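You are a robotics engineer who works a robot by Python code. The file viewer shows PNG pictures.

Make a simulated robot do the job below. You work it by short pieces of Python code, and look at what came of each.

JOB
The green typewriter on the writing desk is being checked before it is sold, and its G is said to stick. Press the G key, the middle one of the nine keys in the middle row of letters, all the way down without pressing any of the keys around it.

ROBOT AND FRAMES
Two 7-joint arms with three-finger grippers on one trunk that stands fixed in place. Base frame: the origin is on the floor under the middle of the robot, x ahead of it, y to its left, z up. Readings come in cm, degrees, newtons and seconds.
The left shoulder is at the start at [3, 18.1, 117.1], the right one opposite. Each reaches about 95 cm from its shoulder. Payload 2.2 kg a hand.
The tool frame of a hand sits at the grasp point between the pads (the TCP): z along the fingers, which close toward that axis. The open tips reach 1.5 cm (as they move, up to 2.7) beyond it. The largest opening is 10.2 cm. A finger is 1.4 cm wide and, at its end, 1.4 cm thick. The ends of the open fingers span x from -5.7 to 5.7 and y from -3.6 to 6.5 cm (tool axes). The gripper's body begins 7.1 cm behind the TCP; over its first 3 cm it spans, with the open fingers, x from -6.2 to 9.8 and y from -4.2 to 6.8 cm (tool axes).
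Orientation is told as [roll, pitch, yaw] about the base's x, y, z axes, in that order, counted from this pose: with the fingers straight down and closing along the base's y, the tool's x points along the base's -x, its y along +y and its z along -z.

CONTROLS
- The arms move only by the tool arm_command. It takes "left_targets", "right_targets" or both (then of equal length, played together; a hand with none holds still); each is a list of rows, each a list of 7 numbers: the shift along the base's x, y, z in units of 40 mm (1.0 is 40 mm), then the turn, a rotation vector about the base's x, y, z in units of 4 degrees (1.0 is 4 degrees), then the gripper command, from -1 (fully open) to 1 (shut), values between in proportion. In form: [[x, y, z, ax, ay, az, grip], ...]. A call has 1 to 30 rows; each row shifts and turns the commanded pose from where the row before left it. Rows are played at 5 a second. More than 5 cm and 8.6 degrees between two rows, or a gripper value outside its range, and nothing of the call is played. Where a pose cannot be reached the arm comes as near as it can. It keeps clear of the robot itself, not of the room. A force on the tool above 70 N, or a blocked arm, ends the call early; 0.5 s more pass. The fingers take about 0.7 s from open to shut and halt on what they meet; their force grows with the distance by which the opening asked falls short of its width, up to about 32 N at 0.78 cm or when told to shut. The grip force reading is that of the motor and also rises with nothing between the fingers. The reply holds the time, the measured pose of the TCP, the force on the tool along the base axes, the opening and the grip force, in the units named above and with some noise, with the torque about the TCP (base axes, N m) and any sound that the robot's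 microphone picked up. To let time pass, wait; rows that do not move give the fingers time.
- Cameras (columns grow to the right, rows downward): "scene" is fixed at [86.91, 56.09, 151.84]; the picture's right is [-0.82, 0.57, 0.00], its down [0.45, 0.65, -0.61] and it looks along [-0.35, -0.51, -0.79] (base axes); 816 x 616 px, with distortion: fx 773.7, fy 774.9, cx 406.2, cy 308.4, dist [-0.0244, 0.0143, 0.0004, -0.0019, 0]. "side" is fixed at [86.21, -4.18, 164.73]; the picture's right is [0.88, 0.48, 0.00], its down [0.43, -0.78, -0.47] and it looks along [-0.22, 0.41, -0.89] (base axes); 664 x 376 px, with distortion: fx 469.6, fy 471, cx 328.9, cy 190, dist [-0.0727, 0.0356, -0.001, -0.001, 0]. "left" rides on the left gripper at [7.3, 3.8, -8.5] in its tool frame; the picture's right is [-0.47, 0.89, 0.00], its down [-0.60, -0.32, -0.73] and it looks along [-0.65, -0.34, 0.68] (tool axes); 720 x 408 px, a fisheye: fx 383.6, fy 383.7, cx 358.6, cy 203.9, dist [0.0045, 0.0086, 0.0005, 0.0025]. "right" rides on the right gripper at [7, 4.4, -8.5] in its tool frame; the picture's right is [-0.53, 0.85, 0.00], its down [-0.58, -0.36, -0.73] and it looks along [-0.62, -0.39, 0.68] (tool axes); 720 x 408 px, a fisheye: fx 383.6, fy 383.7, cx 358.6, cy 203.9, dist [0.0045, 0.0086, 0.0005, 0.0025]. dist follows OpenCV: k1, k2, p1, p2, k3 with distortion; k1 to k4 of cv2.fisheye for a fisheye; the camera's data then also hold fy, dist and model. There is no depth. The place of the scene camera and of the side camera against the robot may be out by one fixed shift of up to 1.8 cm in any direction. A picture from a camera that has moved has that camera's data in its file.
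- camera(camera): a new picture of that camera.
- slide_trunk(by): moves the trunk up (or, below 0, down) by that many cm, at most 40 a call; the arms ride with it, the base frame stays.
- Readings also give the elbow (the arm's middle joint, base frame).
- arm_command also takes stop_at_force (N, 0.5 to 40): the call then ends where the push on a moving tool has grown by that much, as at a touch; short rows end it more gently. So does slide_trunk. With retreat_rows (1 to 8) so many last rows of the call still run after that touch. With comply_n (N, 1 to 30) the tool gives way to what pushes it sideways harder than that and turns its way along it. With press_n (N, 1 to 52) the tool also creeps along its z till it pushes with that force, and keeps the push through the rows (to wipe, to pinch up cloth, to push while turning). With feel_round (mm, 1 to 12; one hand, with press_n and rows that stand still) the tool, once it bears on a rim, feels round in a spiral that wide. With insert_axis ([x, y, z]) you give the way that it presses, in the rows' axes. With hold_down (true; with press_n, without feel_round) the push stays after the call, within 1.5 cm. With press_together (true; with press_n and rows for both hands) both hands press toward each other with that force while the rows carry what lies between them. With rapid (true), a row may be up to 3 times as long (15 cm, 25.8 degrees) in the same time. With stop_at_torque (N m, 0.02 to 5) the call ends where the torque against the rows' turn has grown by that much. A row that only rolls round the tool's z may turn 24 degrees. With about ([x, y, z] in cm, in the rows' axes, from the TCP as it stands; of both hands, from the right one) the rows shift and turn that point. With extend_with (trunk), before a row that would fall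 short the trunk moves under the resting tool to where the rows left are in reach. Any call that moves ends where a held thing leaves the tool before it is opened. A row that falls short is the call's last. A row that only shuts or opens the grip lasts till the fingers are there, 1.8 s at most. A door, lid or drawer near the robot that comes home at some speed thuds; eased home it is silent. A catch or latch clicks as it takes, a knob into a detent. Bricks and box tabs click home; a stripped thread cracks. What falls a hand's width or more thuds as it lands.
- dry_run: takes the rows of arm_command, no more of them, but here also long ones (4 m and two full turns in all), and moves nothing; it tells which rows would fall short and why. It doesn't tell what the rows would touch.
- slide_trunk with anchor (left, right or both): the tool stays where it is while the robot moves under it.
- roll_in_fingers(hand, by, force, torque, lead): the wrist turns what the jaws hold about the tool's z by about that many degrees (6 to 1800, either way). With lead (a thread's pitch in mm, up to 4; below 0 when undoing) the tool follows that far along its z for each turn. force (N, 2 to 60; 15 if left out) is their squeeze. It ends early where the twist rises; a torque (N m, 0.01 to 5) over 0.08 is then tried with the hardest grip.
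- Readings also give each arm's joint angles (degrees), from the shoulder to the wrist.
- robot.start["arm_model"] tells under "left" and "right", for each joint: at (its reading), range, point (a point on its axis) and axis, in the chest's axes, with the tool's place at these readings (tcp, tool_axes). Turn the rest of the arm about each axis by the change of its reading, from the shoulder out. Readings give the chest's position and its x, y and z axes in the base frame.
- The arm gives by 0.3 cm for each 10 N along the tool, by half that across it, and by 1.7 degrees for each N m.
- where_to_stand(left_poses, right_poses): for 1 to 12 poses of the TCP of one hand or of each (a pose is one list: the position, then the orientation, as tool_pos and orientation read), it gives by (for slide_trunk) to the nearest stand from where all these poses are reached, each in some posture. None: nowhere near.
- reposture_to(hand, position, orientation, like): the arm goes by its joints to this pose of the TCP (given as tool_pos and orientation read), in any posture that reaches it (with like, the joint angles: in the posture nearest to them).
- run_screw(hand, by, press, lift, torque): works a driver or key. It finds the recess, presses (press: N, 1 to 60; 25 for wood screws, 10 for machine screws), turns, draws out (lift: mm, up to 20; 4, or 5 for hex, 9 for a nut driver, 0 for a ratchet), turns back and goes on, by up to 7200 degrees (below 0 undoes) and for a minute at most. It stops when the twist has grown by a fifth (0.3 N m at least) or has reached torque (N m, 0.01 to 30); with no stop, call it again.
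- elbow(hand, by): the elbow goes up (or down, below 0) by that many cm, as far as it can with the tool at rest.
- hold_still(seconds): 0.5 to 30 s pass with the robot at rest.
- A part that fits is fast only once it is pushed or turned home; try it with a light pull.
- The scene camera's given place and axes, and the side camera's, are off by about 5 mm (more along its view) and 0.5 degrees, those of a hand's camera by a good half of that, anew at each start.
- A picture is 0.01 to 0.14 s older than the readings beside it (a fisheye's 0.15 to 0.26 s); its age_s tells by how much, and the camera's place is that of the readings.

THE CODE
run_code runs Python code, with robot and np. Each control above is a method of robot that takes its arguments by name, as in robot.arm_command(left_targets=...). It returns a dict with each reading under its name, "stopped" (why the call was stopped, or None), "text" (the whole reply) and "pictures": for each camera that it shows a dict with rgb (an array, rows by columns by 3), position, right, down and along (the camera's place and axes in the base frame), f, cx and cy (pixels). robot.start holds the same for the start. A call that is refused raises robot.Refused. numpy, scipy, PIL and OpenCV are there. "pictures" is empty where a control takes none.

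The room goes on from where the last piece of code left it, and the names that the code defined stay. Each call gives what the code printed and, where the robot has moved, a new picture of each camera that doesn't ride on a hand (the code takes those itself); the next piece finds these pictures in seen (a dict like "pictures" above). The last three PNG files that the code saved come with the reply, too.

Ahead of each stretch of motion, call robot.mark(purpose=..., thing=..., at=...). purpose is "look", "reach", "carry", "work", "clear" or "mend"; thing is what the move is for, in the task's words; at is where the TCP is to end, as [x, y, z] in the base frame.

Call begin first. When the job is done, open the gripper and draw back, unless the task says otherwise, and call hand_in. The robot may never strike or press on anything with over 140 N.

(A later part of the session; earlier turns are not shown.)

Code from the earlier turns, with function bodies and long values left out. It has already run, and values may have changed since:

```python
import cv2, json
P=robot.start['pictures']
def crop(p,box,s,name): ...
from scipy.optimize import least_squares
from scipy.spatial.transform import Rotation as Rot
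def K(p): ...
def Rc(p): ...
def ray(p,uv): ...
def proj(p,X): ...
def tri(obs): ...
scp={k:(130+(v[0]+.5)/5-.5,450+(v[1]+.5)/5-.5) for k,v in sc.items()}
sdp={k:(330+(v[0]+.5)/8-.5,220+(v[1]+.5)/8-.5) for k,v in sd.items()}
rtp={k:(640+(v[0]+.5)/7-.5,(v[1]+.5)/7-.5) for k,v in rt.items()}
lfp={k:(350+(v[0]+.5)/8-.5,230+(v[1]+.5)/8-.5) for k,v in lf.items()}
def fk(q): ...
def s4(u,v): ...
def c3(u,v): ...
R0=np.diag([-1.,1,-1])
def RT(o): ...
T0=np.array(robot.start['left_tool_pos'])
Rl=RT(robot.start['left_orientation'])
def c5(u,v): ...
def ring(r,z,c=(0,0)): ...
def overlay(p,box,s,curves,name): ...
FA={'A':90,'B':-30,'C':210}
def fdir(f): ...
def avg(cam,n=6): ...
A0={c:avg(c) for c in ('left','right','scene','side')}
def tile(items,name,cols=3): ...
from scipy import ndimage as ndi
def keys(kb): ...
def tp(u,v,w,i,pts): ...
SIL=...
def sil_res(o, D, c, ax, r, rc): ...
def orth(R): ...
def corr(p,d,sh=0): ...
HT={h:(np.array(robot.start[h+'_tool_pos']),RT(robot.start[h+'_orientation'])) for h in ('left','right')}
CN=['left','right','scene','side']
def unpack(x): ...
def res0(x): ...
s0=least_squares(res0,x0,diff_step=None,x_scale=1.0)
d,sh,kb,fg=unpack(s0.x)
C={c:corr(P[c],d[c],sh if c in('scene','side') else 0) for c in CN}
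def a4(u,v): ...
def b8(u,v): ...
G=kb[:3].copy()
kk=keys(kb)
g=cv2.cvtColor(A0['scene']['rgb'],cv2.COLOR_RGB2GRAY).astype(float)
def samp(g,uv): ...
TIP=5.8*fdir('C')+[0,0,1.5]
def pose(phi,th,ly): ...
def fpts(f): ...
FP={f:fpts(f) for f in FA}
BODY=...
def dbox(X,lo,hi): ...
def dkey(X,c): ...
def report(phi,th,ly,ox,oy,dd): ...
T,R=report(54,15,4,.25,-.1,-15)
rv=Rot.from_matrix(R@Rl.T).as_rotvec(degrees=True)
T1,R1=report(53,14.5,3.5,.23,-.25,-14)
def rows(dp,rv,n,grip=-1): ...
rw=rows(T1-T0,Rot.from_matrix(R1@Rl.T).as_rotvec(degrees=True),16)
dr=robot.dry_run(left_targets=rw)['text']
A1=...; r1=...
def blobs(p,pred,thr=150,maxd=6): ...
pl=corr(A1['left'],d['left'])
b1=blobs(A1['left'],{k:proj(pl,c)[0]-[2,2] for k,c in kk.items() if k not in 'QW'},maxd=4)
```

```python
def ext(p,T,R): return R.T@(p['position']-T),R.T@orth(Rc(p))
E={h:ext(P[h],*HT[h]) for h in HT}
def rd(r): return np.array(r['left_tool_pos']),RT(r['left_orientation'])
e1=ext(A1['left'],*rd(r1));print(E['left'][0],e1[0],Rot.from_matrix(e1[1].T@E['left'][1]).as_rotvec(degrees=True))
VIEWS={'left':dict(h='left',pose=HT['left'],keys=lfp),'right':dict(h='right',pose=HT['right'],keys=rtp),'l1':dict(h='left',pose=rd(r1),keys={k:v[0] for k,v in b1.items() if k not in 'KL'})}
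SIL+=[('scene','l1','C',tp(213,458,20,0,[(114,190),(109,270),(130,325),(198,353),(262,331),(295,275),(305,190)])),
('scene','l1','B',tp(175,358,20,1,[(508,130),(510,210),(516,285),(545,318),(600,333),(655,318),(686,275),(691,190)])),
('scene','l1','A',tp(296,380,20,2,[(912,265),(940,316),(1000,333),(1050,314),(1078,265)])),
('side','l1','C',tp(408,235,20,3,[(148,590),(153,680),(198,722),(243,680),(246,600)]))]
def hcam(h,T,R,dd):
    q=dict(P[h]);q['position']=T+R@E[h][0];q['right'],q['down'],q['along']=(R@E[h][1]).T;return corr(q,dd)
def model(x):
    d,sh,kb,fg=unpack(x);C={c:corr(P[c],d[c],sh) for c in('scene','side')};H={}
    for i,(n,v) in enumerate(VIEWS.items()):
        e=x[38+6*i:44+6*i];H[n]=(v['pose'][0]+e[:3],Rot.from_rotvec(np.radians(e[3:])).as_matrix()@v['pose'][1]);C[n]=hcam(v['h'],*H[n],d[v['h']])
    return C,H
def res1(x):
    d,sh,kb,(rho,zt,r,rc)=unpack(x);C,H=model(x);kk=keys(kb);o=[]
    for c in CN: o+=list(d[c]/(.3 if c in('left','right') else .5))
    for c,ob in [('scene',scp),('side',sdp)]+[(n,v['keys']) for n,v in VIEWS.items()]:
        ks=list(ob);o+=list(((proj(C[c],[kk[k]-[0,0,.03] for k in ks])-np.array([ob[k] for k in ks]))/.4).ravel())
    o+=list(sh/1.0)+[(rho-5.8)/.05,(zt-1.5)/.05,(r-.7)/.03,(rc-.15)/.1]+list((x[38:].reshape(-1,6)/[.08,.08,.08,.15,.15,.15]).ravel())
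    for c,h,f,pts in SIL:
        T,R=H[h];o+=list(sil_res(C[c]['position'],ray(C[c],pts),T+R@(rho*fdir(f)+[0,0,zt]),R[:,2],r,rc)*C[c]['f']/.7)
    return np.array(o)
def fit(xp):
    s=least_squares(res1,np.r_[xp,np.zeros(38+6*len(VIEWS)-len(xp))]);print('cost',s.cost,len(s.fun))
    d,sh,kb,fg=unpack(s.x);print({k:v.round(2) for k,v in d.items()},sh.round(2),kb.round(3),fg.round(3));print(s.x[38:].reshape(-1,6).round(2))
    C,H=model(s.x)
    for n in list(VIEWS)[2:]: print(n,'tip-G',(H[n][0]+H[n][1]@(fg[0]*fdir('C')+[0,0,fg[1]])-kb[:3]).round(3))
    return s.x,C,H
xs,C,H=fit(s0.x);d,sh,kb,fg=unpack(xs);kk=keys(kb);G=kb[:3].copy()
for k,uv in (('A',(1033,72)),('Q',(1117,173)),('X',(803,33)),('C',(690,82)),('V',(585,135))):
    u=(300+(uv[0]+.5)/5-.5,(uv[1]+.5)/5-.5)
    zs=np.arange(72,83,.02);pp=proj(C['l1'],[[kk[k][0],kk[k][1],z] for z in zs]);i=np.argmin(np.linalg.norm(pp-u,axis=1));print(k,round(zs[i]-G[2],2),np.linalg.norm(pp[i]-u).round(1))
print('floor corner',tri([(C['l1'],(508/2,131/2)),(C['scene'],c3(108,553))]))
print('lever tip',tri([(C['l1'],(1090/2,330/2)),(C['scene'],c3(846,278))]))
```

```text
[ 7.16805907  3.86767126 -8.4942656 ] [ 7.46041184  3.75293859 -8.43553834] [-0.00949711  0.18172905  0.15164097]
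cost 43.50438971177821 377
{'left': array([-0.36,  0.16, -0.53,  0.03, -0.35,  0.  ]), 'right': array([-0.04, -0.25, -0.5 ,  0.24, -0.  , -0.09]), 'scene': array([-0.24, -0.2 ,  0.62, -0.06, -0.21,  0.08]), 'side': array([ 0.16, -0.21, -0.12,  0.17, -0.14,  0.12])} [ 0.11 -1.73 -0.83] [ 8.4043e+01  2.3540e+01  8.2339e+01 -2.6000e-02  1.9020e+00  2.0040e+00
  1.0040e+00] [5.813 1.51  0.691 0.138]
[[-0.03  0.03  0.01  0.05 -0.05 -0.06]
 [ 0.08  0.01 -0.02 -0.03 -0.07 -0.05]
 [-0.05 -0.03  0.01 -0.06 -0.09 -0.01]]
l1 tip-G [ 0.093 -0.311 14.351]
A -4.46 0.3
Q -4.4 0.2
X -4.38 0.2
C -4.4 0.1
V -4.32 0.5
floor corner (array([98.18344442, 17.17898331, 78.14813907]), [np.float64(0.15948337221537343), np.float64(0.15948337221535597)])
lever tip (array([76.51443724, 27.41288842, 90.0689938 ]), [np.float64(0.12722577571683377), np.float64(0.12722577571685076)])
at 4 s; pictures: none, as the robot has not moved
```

```python
robot.mark(purpose='reach',thing='G key',at=[float(a) for a in T1-[0,0,12]])
r2=robot.slide_trunk(by=-12);print(r2['text'])
A2={c:avg(c,4) for c in CN}
pl=hcam('left',*rd(r2),d['left'])
overlay(pl,(0,0,720,408),2,[ring(.67,c[2],c) for c in kk.values()],'a.png')
T,R=rd(r2)
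tl=[(c,f,proj(C[c],T+R@(5.8*fdir(f)+[0,0,.8]))[0].round().astype(int)) for c in('scene','side') for f in 'CBA'];print(tl)
tile([(A2[c],int(u[0]),int(u[1]),20) for c,f,u in tl],'b.png')
crop(A2['left'],(260,130,520,300),5,'c.png')
```

```text
time_s: 6.6
left_tool_pos: [80.23, 18.66, 85.72]
left_orientation: [-14.5, 1.5, 82.1]
left_wrist_force: [-0.5, 0.2, -0.5]
left_wrist_torque: [-0.02, 0.0, -0.01]
left_grip_width: 9.97
left_gripper_force: 0.0
left_joint angles: [0.6, 76.2, -10.5, 39.1, -18.0, 61.2, 85.9]
left_elbow: [39.68, 21.61, 113.37]
right_tool_pos: [62.88, -9.18, 92.55]
right_orientation: [-0.1, 0.2, 0.0]
right_wrist_force: [0.2, -0.2, 0.6]
right_wrist_torque: [-0.02, 0.02, 0.0]
right_grip_width: 9.96
right_gripper_force: 0.1
right_joint angles: [-11.4, 51.4, -10.1, 82.9, -22.5, 61.8, 23.2]
right_elbow: [32.38, -20.56, 129.02]
trunk travel left (down, up): [-13.6, 40.4]
chest position: [0.43, 0.13, 105.04]
chest axes: [[1.0, 0.0, -0.0044], [0.0, 1.0, -0.0003], [0.0044, 0.0003, 1.0]]
[('scene', 'C', array([240, 521])), ('scene', 'B', array([205, 430])), ('scene', 'A', array([310, 447])), ('side', 'C', array([397, 266])), ('side', 'B', array([365, 312])), ('side', 'A', array([341, 265]))]
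at 7 s; pictures: scene, side, a.png, b.png, c.png
```

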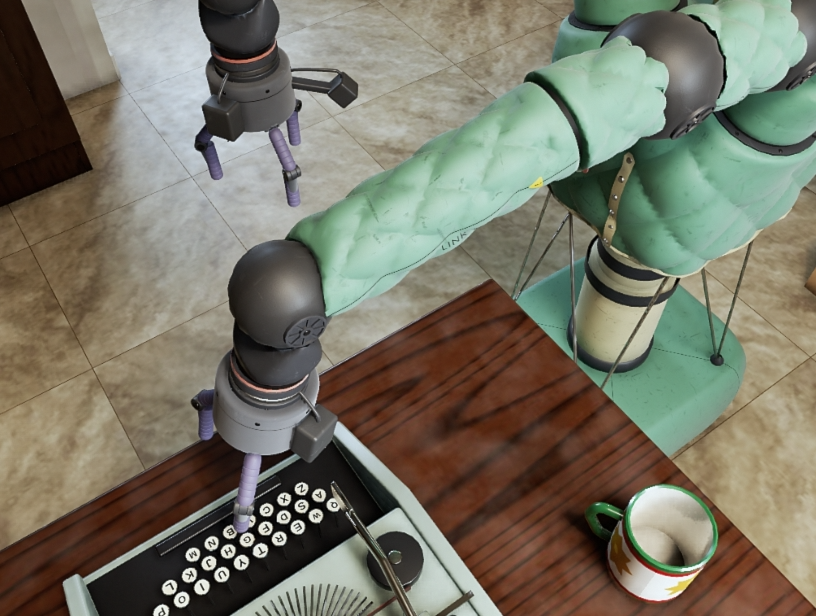

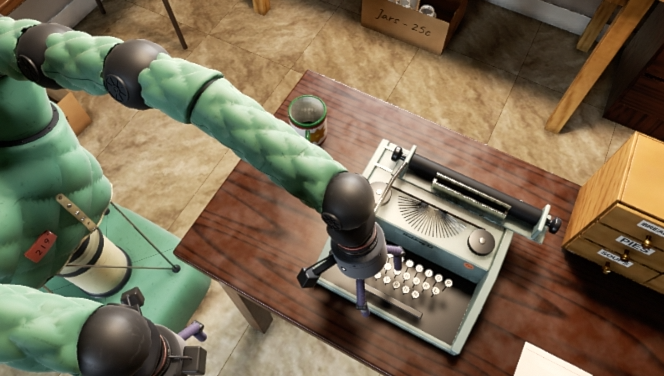

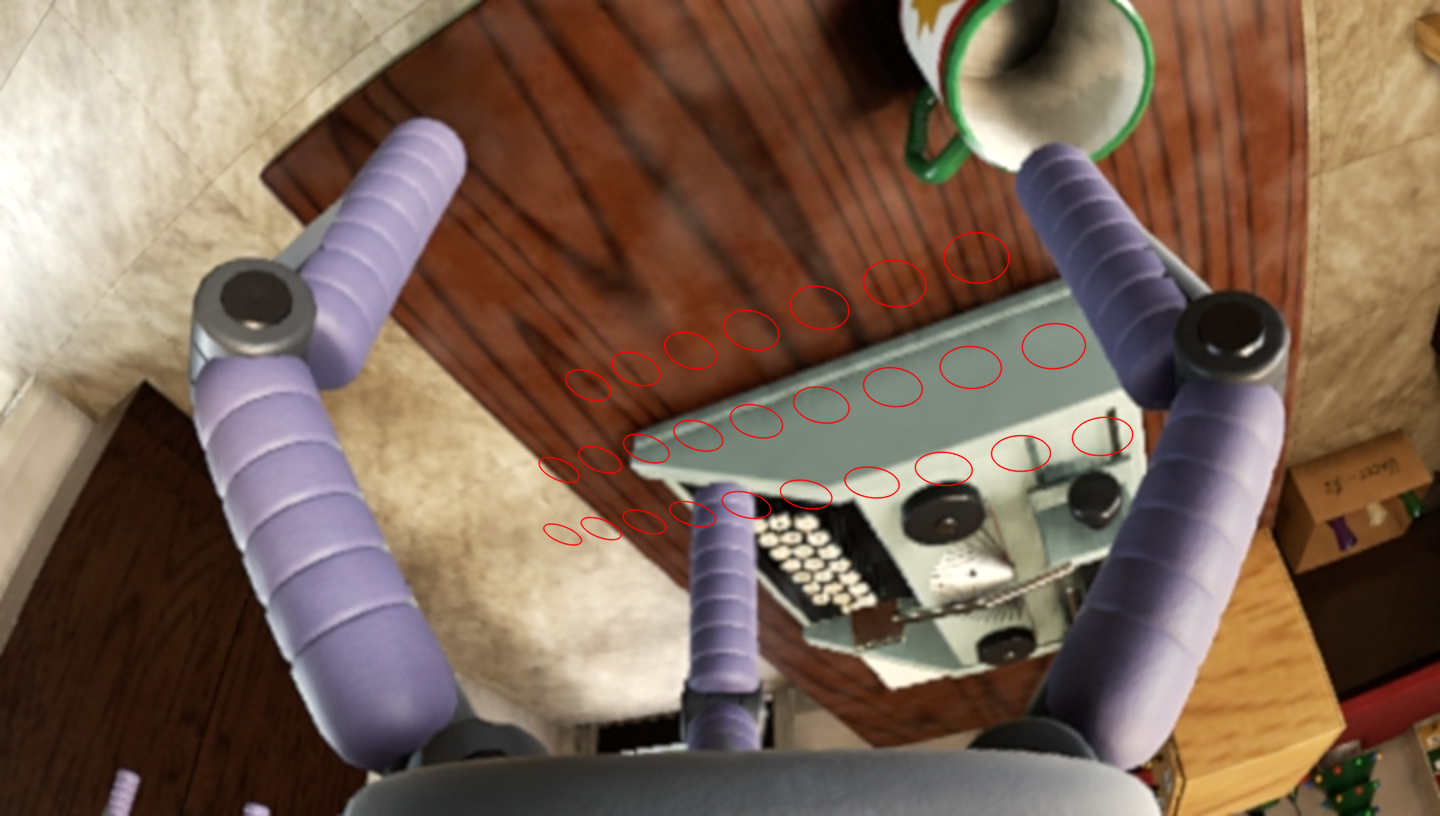

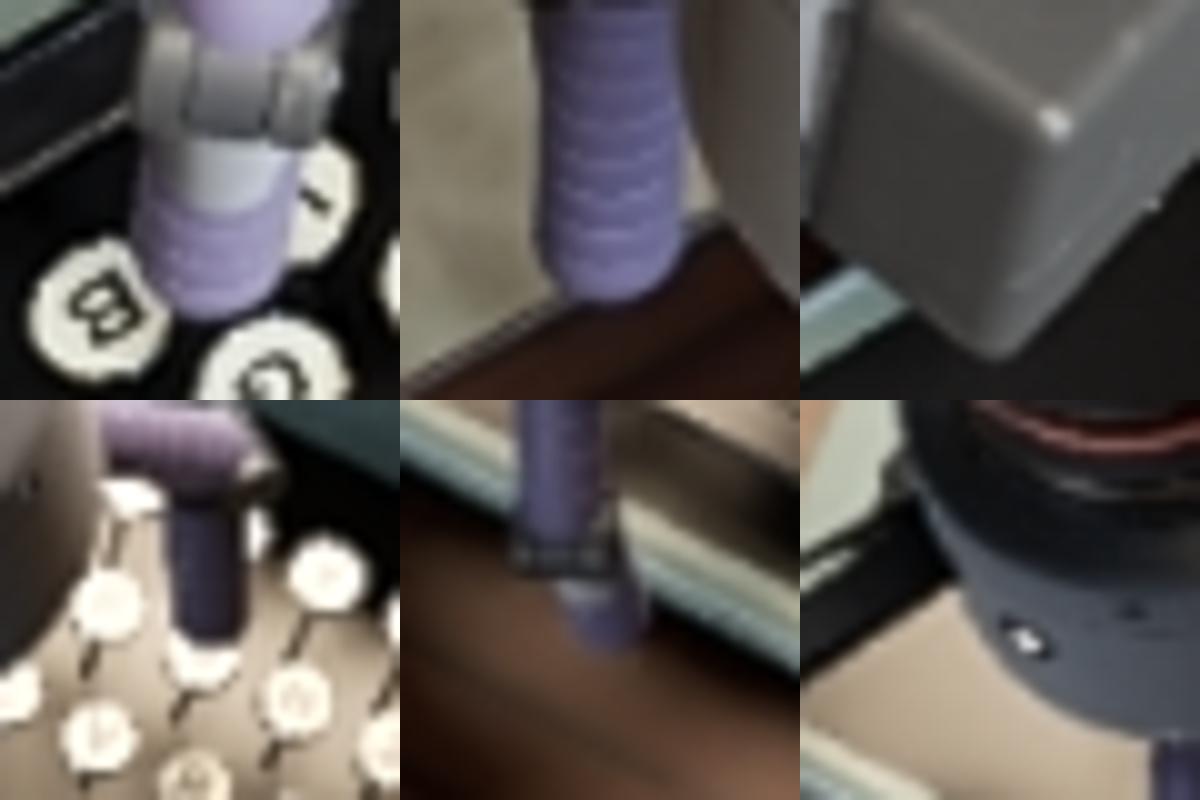

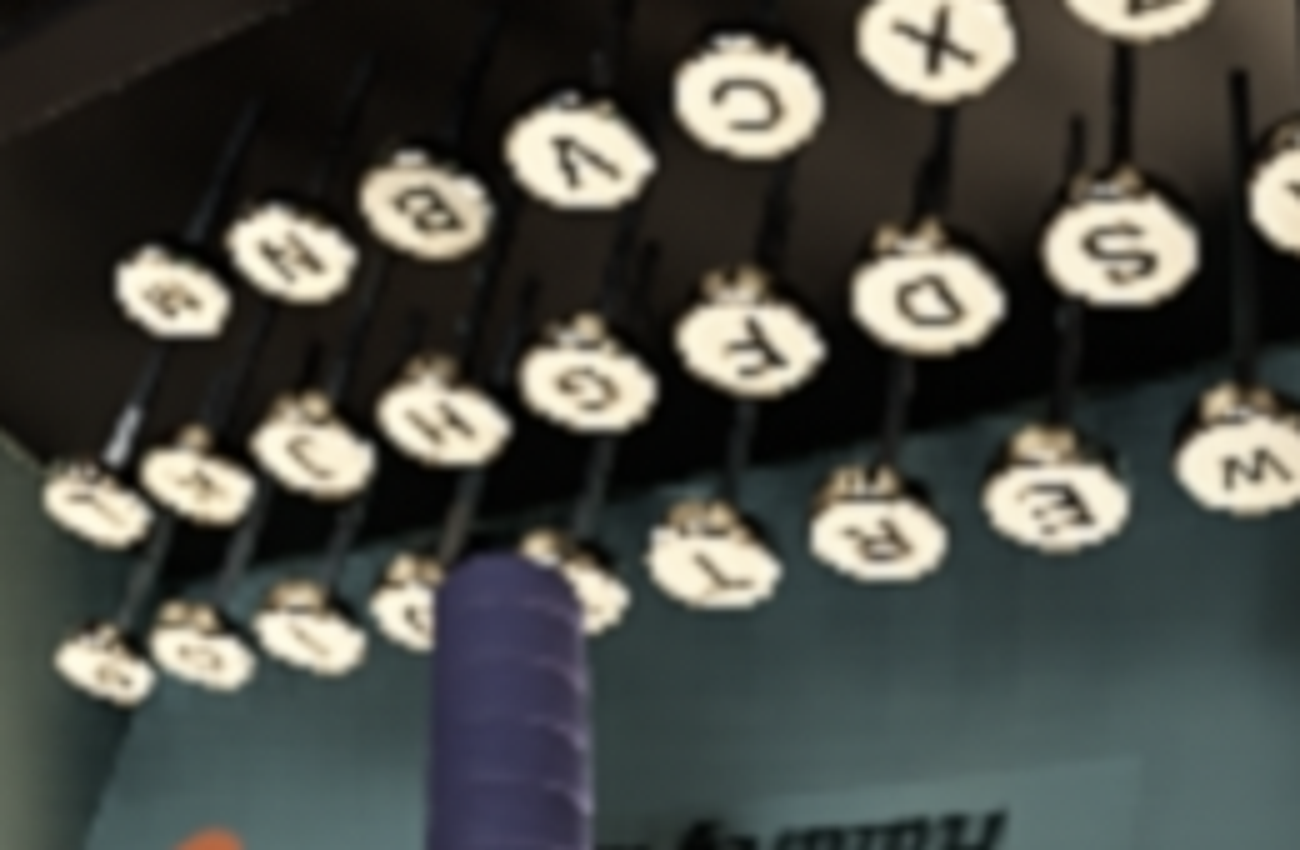

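```python
k2={'C':(748,103),'V':(581,159),'B':(425,209),'N':(291,255),'M':(172,294),'S':(1121,250),'D':(928,301),'F':(751,347),'G':(590,387),'H':(445,424),'J':(312,457),'K':(198,486),'L':(97,510),'E':(1057,502),'R':(879,539),'T':(714,569),'I':(311,641),'O':(203,657),'P':(105,672),'X':(937,40)}
VIEWS['l2']=dict(h='left',pose=rd(r2),keys={k:(260+(v[0]+.5)/5-.5,130+(v[1]+.5)/5-.5) for k,v in k2.items()})
SIL+=[('scene','l2','C',tp(240,521,20,0,[(133,180),(131,240),(158,298),(208,320),(262,300),(289,250),(299,180)])),
('scene','l2','B',tp(205,430,20,1,[(532,130),(531,200),(540,262),(600,303),(655,286),(682,230),(685,170)])),
('side','l2','C',tp(397,266,20,3,[(166,550),(172,615),(210,647),(247,620),(247,570)])),
('l2','l2','C',np.array([(260+(a+.5)/5-.5,130+(b+.5)/5-.5) for a,b in ((428,800),(431,700),(436,605),(458,566),(512,552),(560,570),(583,610),(591,700),(596,800))]))]
xs,C,H=fit(xs);d,sh,kb,fg=unpack(xs);kk=keys(kb);G=kb[:3].copy()
print((proj(C['l2'],[kk[k] for k in k2])-np.array(list(VIEWS['l2']['keys'].values()))).std(0))
T,R=H['l2']
cur=[ring(.7,1.5,5.8*fdir('C'))@R.T+T]+[ring(.75,kk[k][2],kk[k]) for k in 'FHTVB']
def withrgb(p,q): p=dict(p);p['rgb']=q['rgb'];return p
overlay(withrgb(C['l2'],A2['left']),(320,170,460,280),8,cur,'a.png')
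overlay(withrgb(C['scene'],A2['scene']),(205,495,285,570),10,cur,'b.png')
crop(A2['left'],(0,0,720,408),2,'c.png')
print(R[:,2],Rot.from_matrix(R@R0.T).as_euler('xyz',degrees=True))
```

```text
cost 60.52267616044619 451
{'left': array([-0.36,  0.18, -0.56,  0.07, -0.39, -0.  ]), 'right': array([-0.03, -0.23, -0.52,  0.24, -0.04, -0.11]), 'scene': array([-0.24, -0.19,  0.61, -0.09, -0.2 ,  0.1 ]), 'side': array([ 0.16, -0.18, -0.14,  0.17, -0.14,  0.17])} [ 0.1  -1.76 -0.8 ] [ 8.4050e+01  2.3508e+01  8.2285e+01 -7.1000e-02  1.9040e+00  2.0040e+00
  1.0090e+00] [5.815 1.514 0.692 0.172]
[[-0.04  0.02  0.    0.06 -0.03 -0.07]
 [ 0.07 -0.   -0.03 -0.06 -0.07 -0.06]
 [-0.04 -0.06 -0.02 -0.07 -0.05 -0.02]
 [ 0.01  0.05  0.06 -0.02 -0.05  0.02]]
l1 tip-G [ 0.095 -0.309 14.36 ]
l2 tip-G [ 0.04  -0.272  2.628]
[0.32984356 0.2742134 ]
[ 0.24536723 -0.05976667 -0.9675861 ] [-14.55118911   1.51299943  82.1186433 ]
at 7 s; pictures: a.png, b.png, c.png
```

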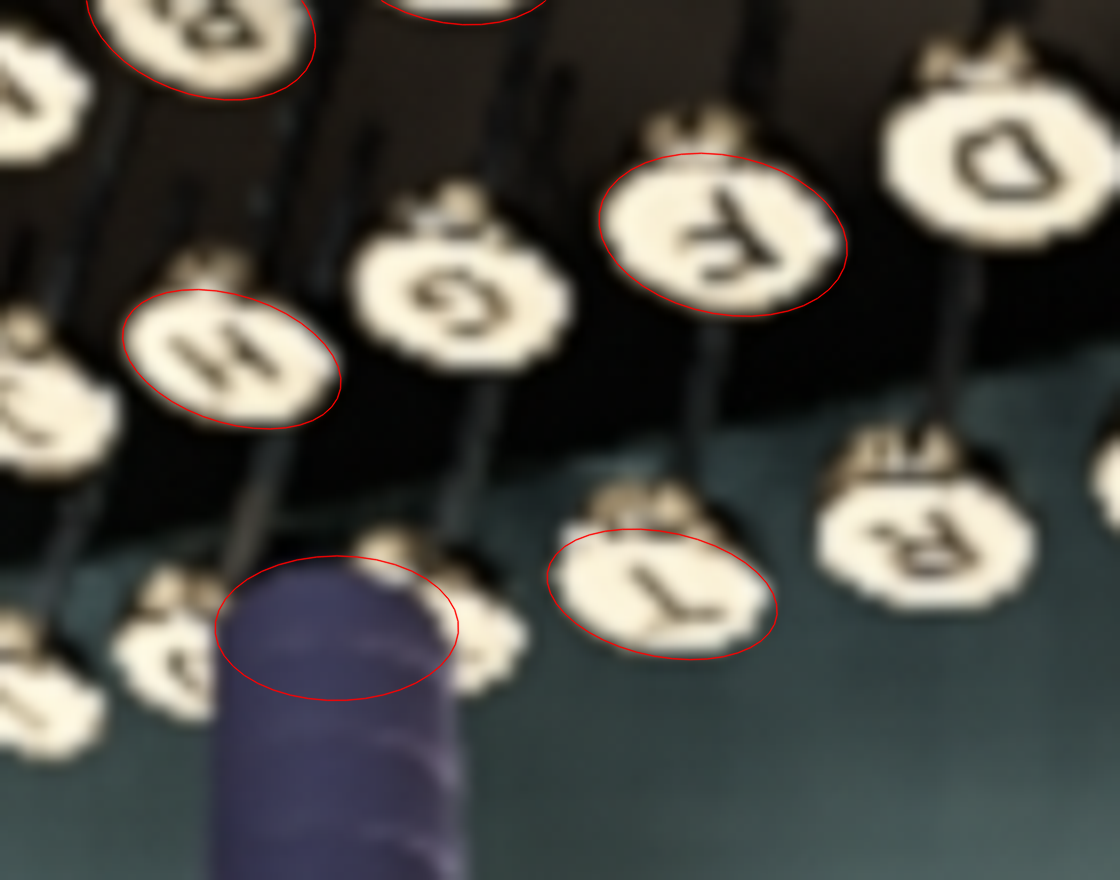

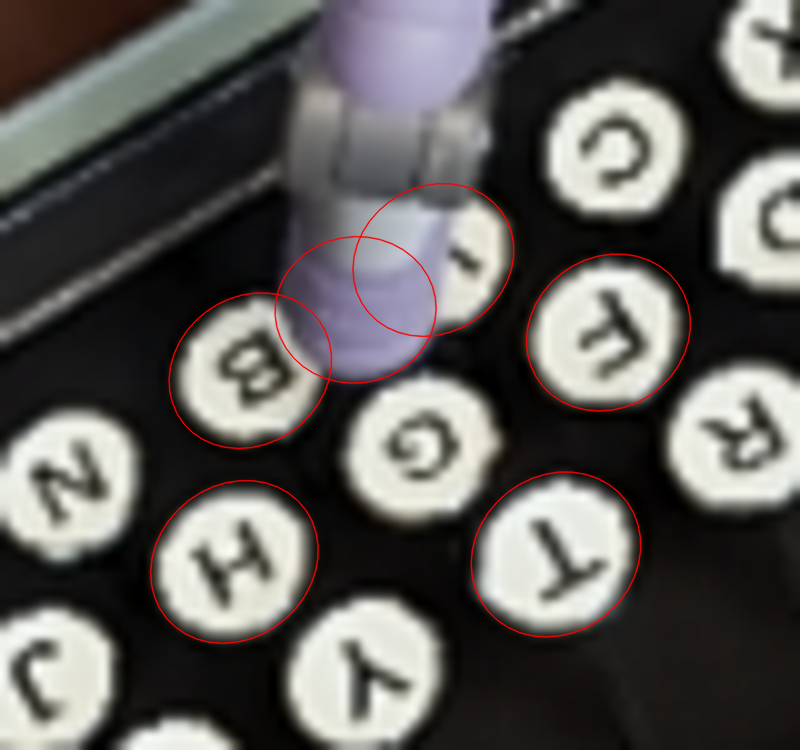

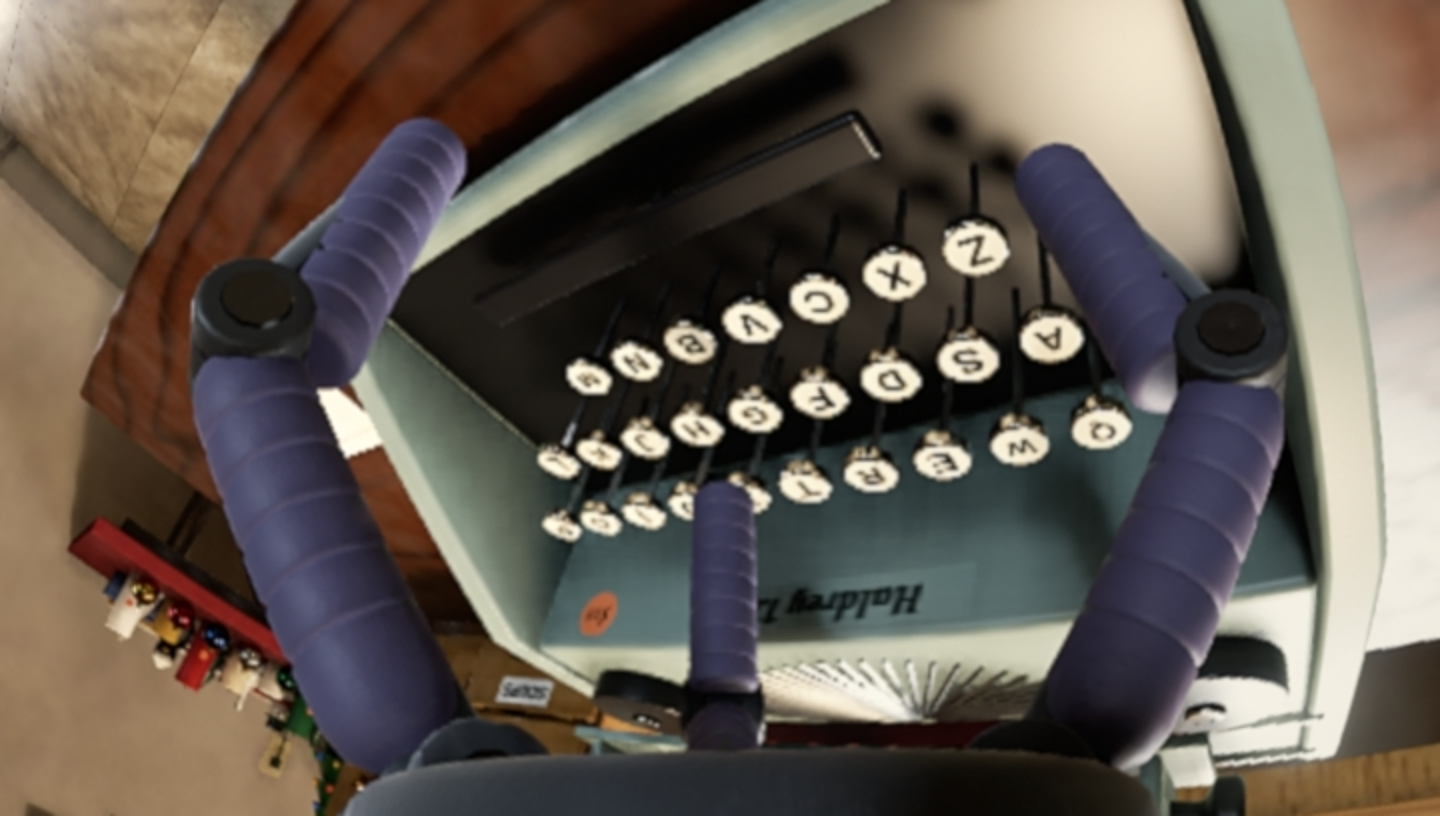

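```python
dp=np.array([.18,.02,-2.2]);rw=rows(dp,[0,0,0],5)
print(robot.dry_run(left_targets=rw+[[0,0,-.1,0,0,0,-1]]*7)['text'])
robot.mark(purpose='reach',thing='G key',at=[float(a) for a in rd(r2)[0]+dp])
r3=robot.arm_command(left_targets=rw,stop_at_force=3);print(r3['text'])
A3={c:avg(c,3) for c in ('left','scene','side')}
def track(Aq,r,skip='G'):
    # find each key by warping its patch from the view before, then fit the hand's pose
    T,R=rd(r);p=hcam('left',T,R,d['left']);g0=cv2.cvtColor(A2['left']['rgb'],cv2.COLOR_RGB2GRAY).astype(np.float32);g1=cv2.cvtColor(Aq['left']['rgb'],cv2.COLOR_RGB2GRAY).astype(np.float32);ob={};sco={}
    for k in 'XCVBNMSDFGHJKLWERTIOP':
        u=proj(p,kk[k])[0];a=np.arange(-14,14.1,.25);b=np.arange(-9,9.1,.25);U=np.stack(np.meshgrid(a,b),-1).reshape(-1,2)+u
        D=ray(p,U);X=p['position']+D*((kk[k][2]-p['position'][2])/D[:,2])[:,None]
        t=samp(g0,proj(C['l2'],X)).reshape(len(b),len(a))
        a2=np.arange(-20,20.1,.25);b2=np.arange(-15,15.1,.25);s=samp(g1,np.stack(np.meshgrid(a2,b2),-1).reshape(-1,2)+u).reshape(len(b2),len(a2))
        m=cv2.matchTemplate(s,t,cv2.TM_CCOEFF_NORMED);_,v,_,l=cv2.minMaxLoc(m);ob[k]=u+np.array(l)*.25-6;sco[k]=v
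    ks=[k for k in ob if sco[k]>.85 and k not in skip]
    def ps(e): return T+e[:3],Rot.from_rotvec(np.radians(e[3:])).as_matrix()@R
    s=least_squares(lambda e:np.r_[((proj(hcam('left',*ps(e),d['left']),[kk[k]-[0,0,.0] for k in ks])-np.array([ob[k] for k in ks]))/.4).ravel(),e/[.2,.2,.2,.2,.2,.2]],np.zeros(6),loss='soft_l1')
    T2,R2=ps(s.x);p=hcam('left',T2,R2,d['left']);tip=fg[0]*fdir('C')+[0,0,fg[1]]
    print('tip-G seen',(T2+R2@tip-G).round(2),'read',(T+R@tip-G).round(2),len(ks))
    print({k:((ob[k]-proj(p,kk[k])[0]).round(1).tolist(),round(sco[k],2)) for k in 'FHTVBG'})
    return T2,R2,p
T3,R3,p3=track(A3,r3)
def show(Aq):
    crop(Aq['left'],(270,160,470,310),6,'a.png');tile([(Aq['scene'],246,538,35),(Aq['side'],397,270,25)],'b.png',2);crop(Aq['left'],(0,0,720,408),2,'c.png')
show(A3)
```

```text
every row is in reach
time_s: 8.2
left_tool_pos: [80.47, 18.69, 83.32]
left_orientation: [-14.4, 1.5, 82.1]
left_wrist_force: [0.2, -0.2, -0.4]
left_wrist_torque: [-0.02, -0.03, -0.03]
left_grip_width: 9.97
left_gripper_force: 0.0
left_joint angles: [1.2, 78.0, -9.8, 37.9, -18.1, 59.8, 85.8]
left_elbow: [40.3, 21.27, 111.7]
right_tool_pos: [62.85, -9.29, 92.56]
right_orientation: [-0.1, 0.2, 0.0]
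right_wrist_force: [0.3, 0.1, 0.4]
right_wrist_torque: [0.02, -0.01, 0.01]
right_grip_width: 9.96
right_gripper_force: 0.1
right_joint angles: [-11.4, 51.4, -10.1, 82.9, -22.5, 61.7, 23.2]
right_elbow: [32.22, -20.94, 129.08]
left joints allow a turn about the tool's z of: [250.0, -80.0]
trunk travel left (down, up): [-13.6, 40.4]
chest position: [0.45, 0.13, 105.03]
chest axes: [[1.0, 0.0, -0.0046], [0.0, 1.0, -0.0002], [0.0046, 0.0002, 1.0]]
tip-G seen [ 0.09 -0.32  0.32] read [ 0.27 -0.29  0.16] 20
{'F': ([-0.2, -0.0], 0.97), 'H': ([-0.7, -0.3], 0.86), 'T': ([0.0, 0.1], 0.96), 'V': ([0.4, -0.0], 0.97), 'B': ([0.1, 0.0], 0.96), 'G': ([1.3, -0.0], 0.56)}
at 8 s; pictures: scene, side, a.png, b.png, c.png
```

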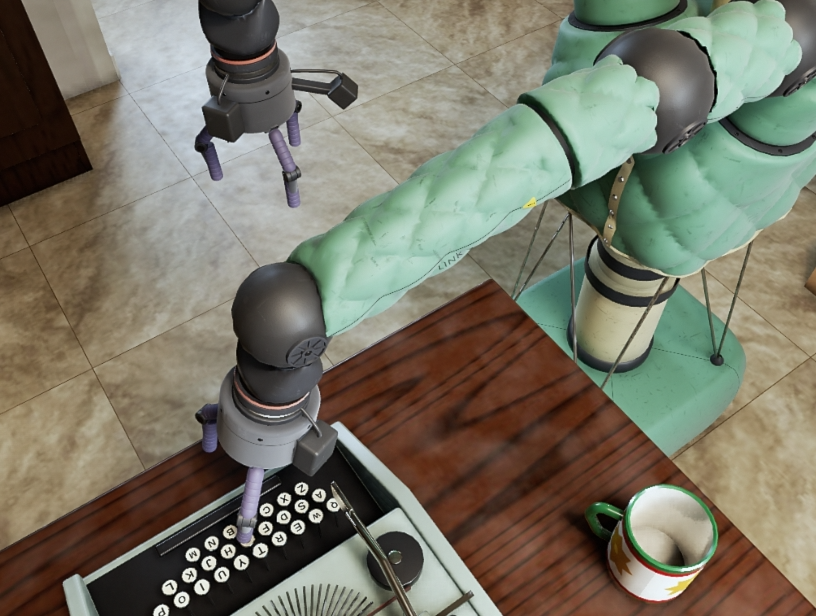

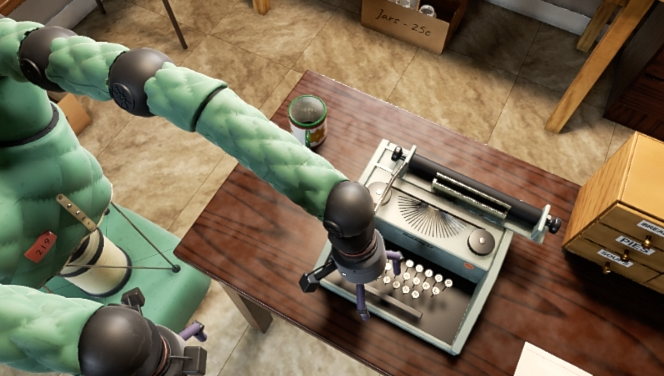

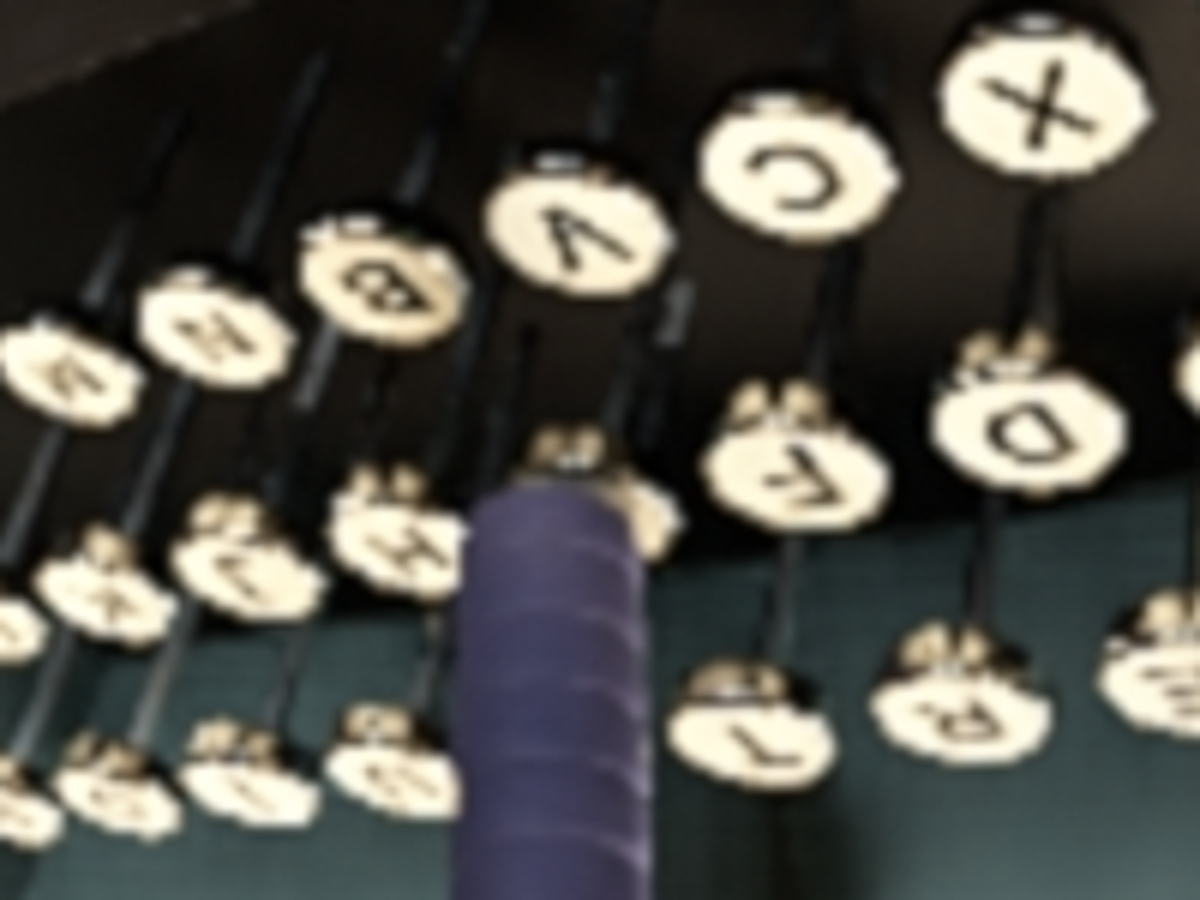

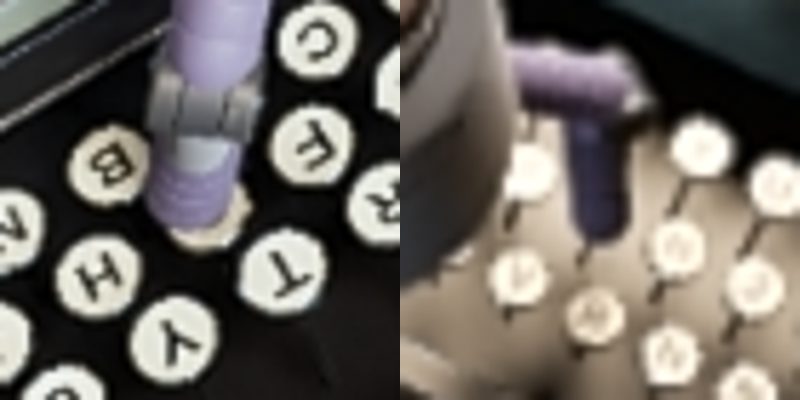

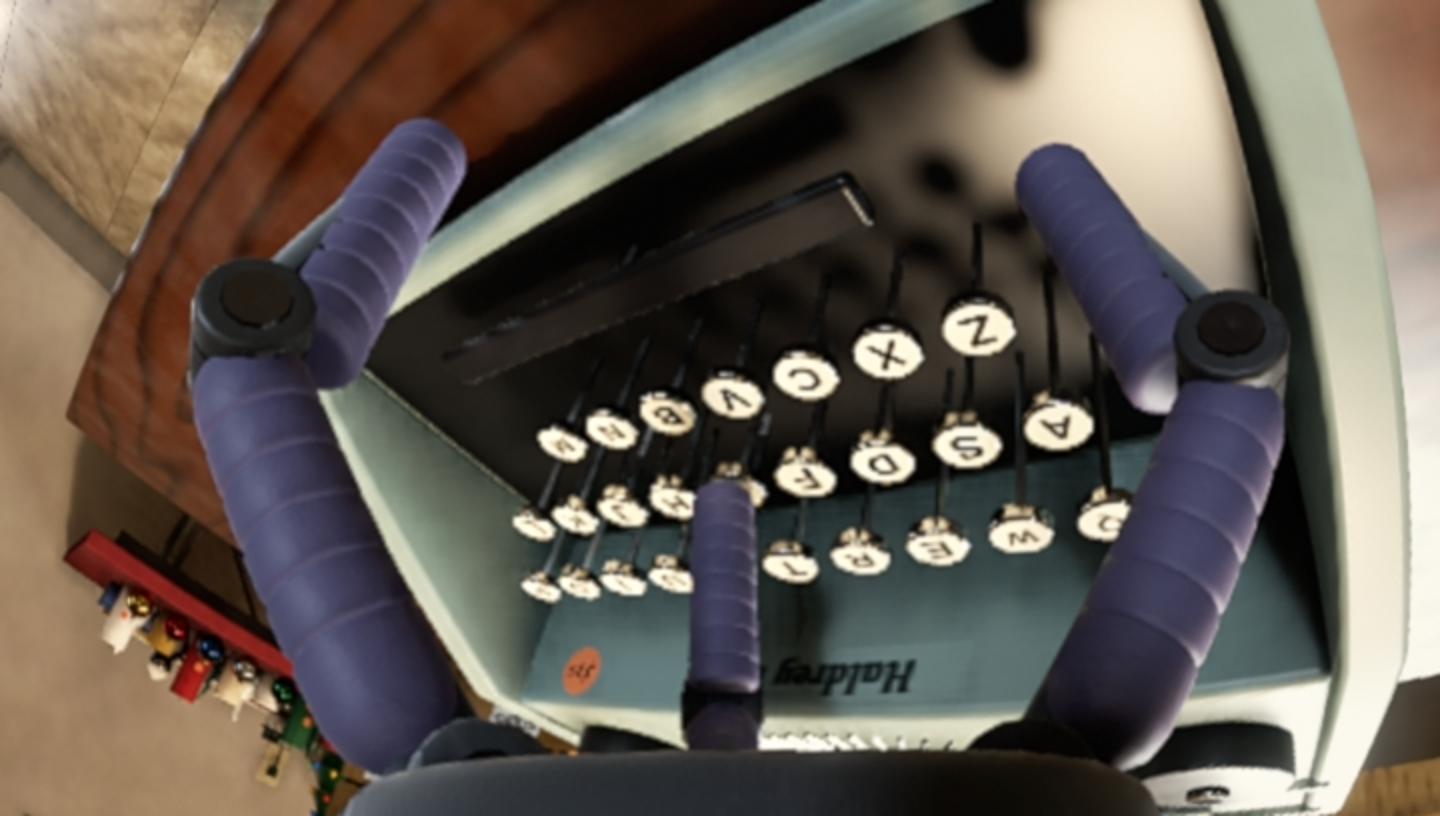

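```python
def fixed_track(Aq,Tg,Rg):
    T,R=H['l2'];obs=[]
    for c,pt,w,h in (('scene',6.6*fdir('C')+[0,0,-3],7,9),('side',5.5*fdir('C')+[0,0,-4.3],5,3)):
        g0=cv2.cvtColor(A2[c]['rgb'],cv2.COLOR_RGB2GRAY).astype(np.float32);g1=cv2.cvtColor(Aq[c]['rgb'],cv2.COLOR_RGB2GRAY).astype(np.float32)
        u0=proj(C[c],T+R@pt)[0];u1=proj(C[c],Tg+Rg@pt)[0]
        def pa(g,u,w,h):
            a=np.arange(-w,w+.01,.1);b=np.arange(-h,h+.01,.1);return samp(g,np.stack(np.meshgrid(a,b),-1).reshape(-1,2)+u).reshape(len(b),len(a))
        _,v,_,l=cv2.minMaxLoc(cv2.matchTemplate(pa(g1,u1,w+3,h+3),pa(g0,u0,w,h),cv2.TM_CCOEFF_NORMED));print(c,round(v,2),(np.array(l)*.1-3).round(1))
fixed_track(A3,T3,R3)
cur=[ring(.7,1.5,5.8*fdir('C'))@R3.T+T3]+[ring(.75,kk[k][2],kk[k]) for k in 'FHT']
overlay(withrgb(C['scene'],A3['scene']),(215,510,280,570),12,cur,'a.png')
overlay(withrgb(C['side'],A3['side']),(377,250,417,290),20,cur,'b.png')
```

```text
scene 0.98 [-0.7  1.3]
side 0.97 [1.5 0.7]
at 8 s; pictures: a.png, b.png
```

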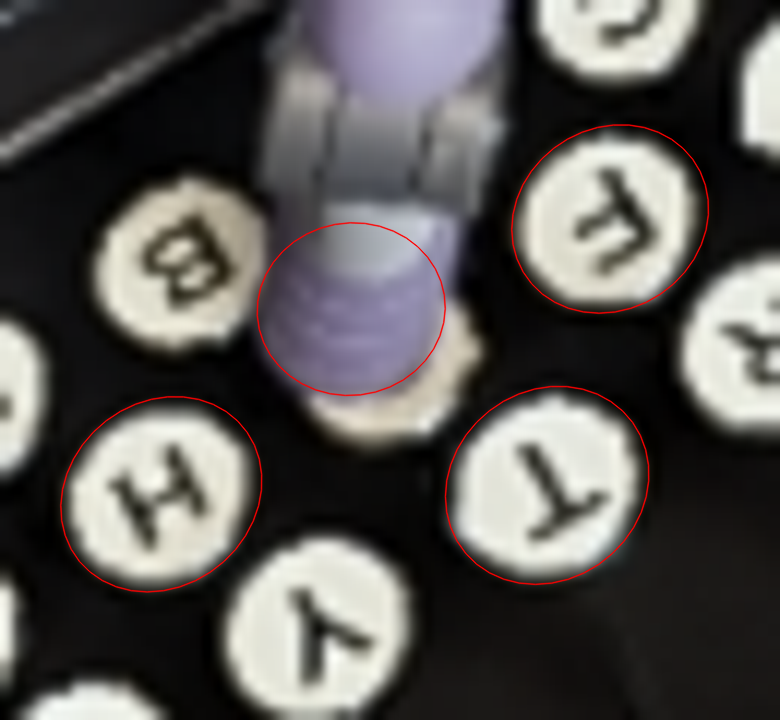

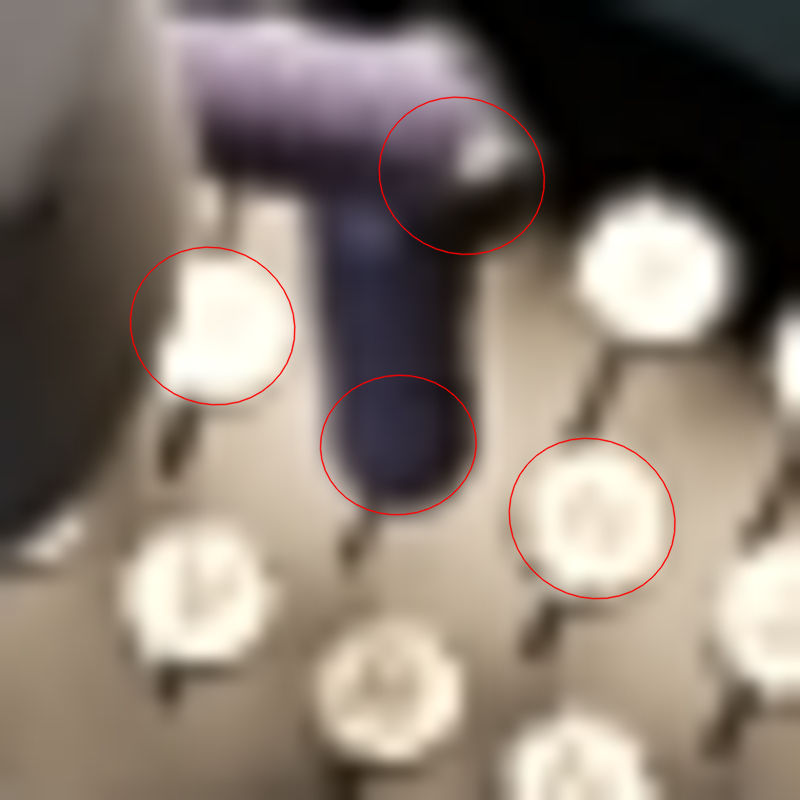

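```python
rw=[[.03/4,.02/4,-.15/4,0,0,0,-1]]+[[0,0,-.2/4,0,0,0,-1]]*4+[[0,0,-.14/4,0,0,0,-1]]*9
robot.mark(purpose='work',thing='G key',at=[float(a) for a in rd(r3)[0]+[.03,.02,-1.8]])
r4=robot.arm_command(left_targets=rw,stop_at_force=8);print(r4['text'])
A4={c:avg(c,3) for c in ('left','scene','side')}
T4,R4,p4=track(A4,r4,skip='GFHTVB');fixed_track(A4,T4,R4);show(A4)
```

```text
time_s: 11.2
left_tool_pos: [80.64, 18.71, 82.18]
left_orientation: [-14.8, 1.1, 82.6]
left_wrist_force: [-1.3, -0.3, 3.5]
left_wrist_torque: [0.17, -0.07, 0.09]
left_grip_width: 10.04
left_gripper_force: 0.9
left_joint angles: [1.4, 78.9, -9.3, 37.3, -18.9, 58.6, 86.4]
left_elbow: [40.03, 21.4, 110.99]
right_tool_pos: [62.84, -9.31, 92.57]
right_orientation: [-0.1, 0.2, 0.0]
right_wrist_force: [-0.6, 0.2, -0.4]
right_wrist_torque: [0.0, 0.02, -0.02]
right_grip_width: 9.96
right_gripper_force: 0.1
right_joint angles: [-11.4, 51.5, -10.1, 82.9, -22.5, 61.7, 23.2]
right_elbow: [32.22, -20.94, 129.08]
left joints allow a turn about the tool's z of: [250.0, -80.0]
trunk travel left (down, up): [-13.6, 40.4]
chest position: [0.4, 0.12, 105.03]
chest axes: [[1.0, -0.0001, -0.0041], [0.0001, 1.0, -0.0002], [0.0041, 0.0002, 1.0]]
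heard: click
stopped in row 12 (left hand): the force on the tool changed by as much as was asked; the commanded pose now lies on the row's line, as far along as the tool got
tip-G seen [ 0.33 -0.17 -0.89] read [ 0.41 -0.23 -0.92] 15
{'F': ([-0.2, -0.0], 0.97), 'H': ([0.0, 0.1], 0.95), 'T': ([0.2, -0.1], 0.95), 'V': ([0.1, 0.1], 0.97), 'B': ([-0.2, 0.2], 0.97), 'G': ([3.3, 3.1], 0.31)}
scene 0.96 [-0.6  0.1]
side 0.97 [1.  0.3]
at 11 s; pictures: scene, side, a.png, b.png, c.png
```

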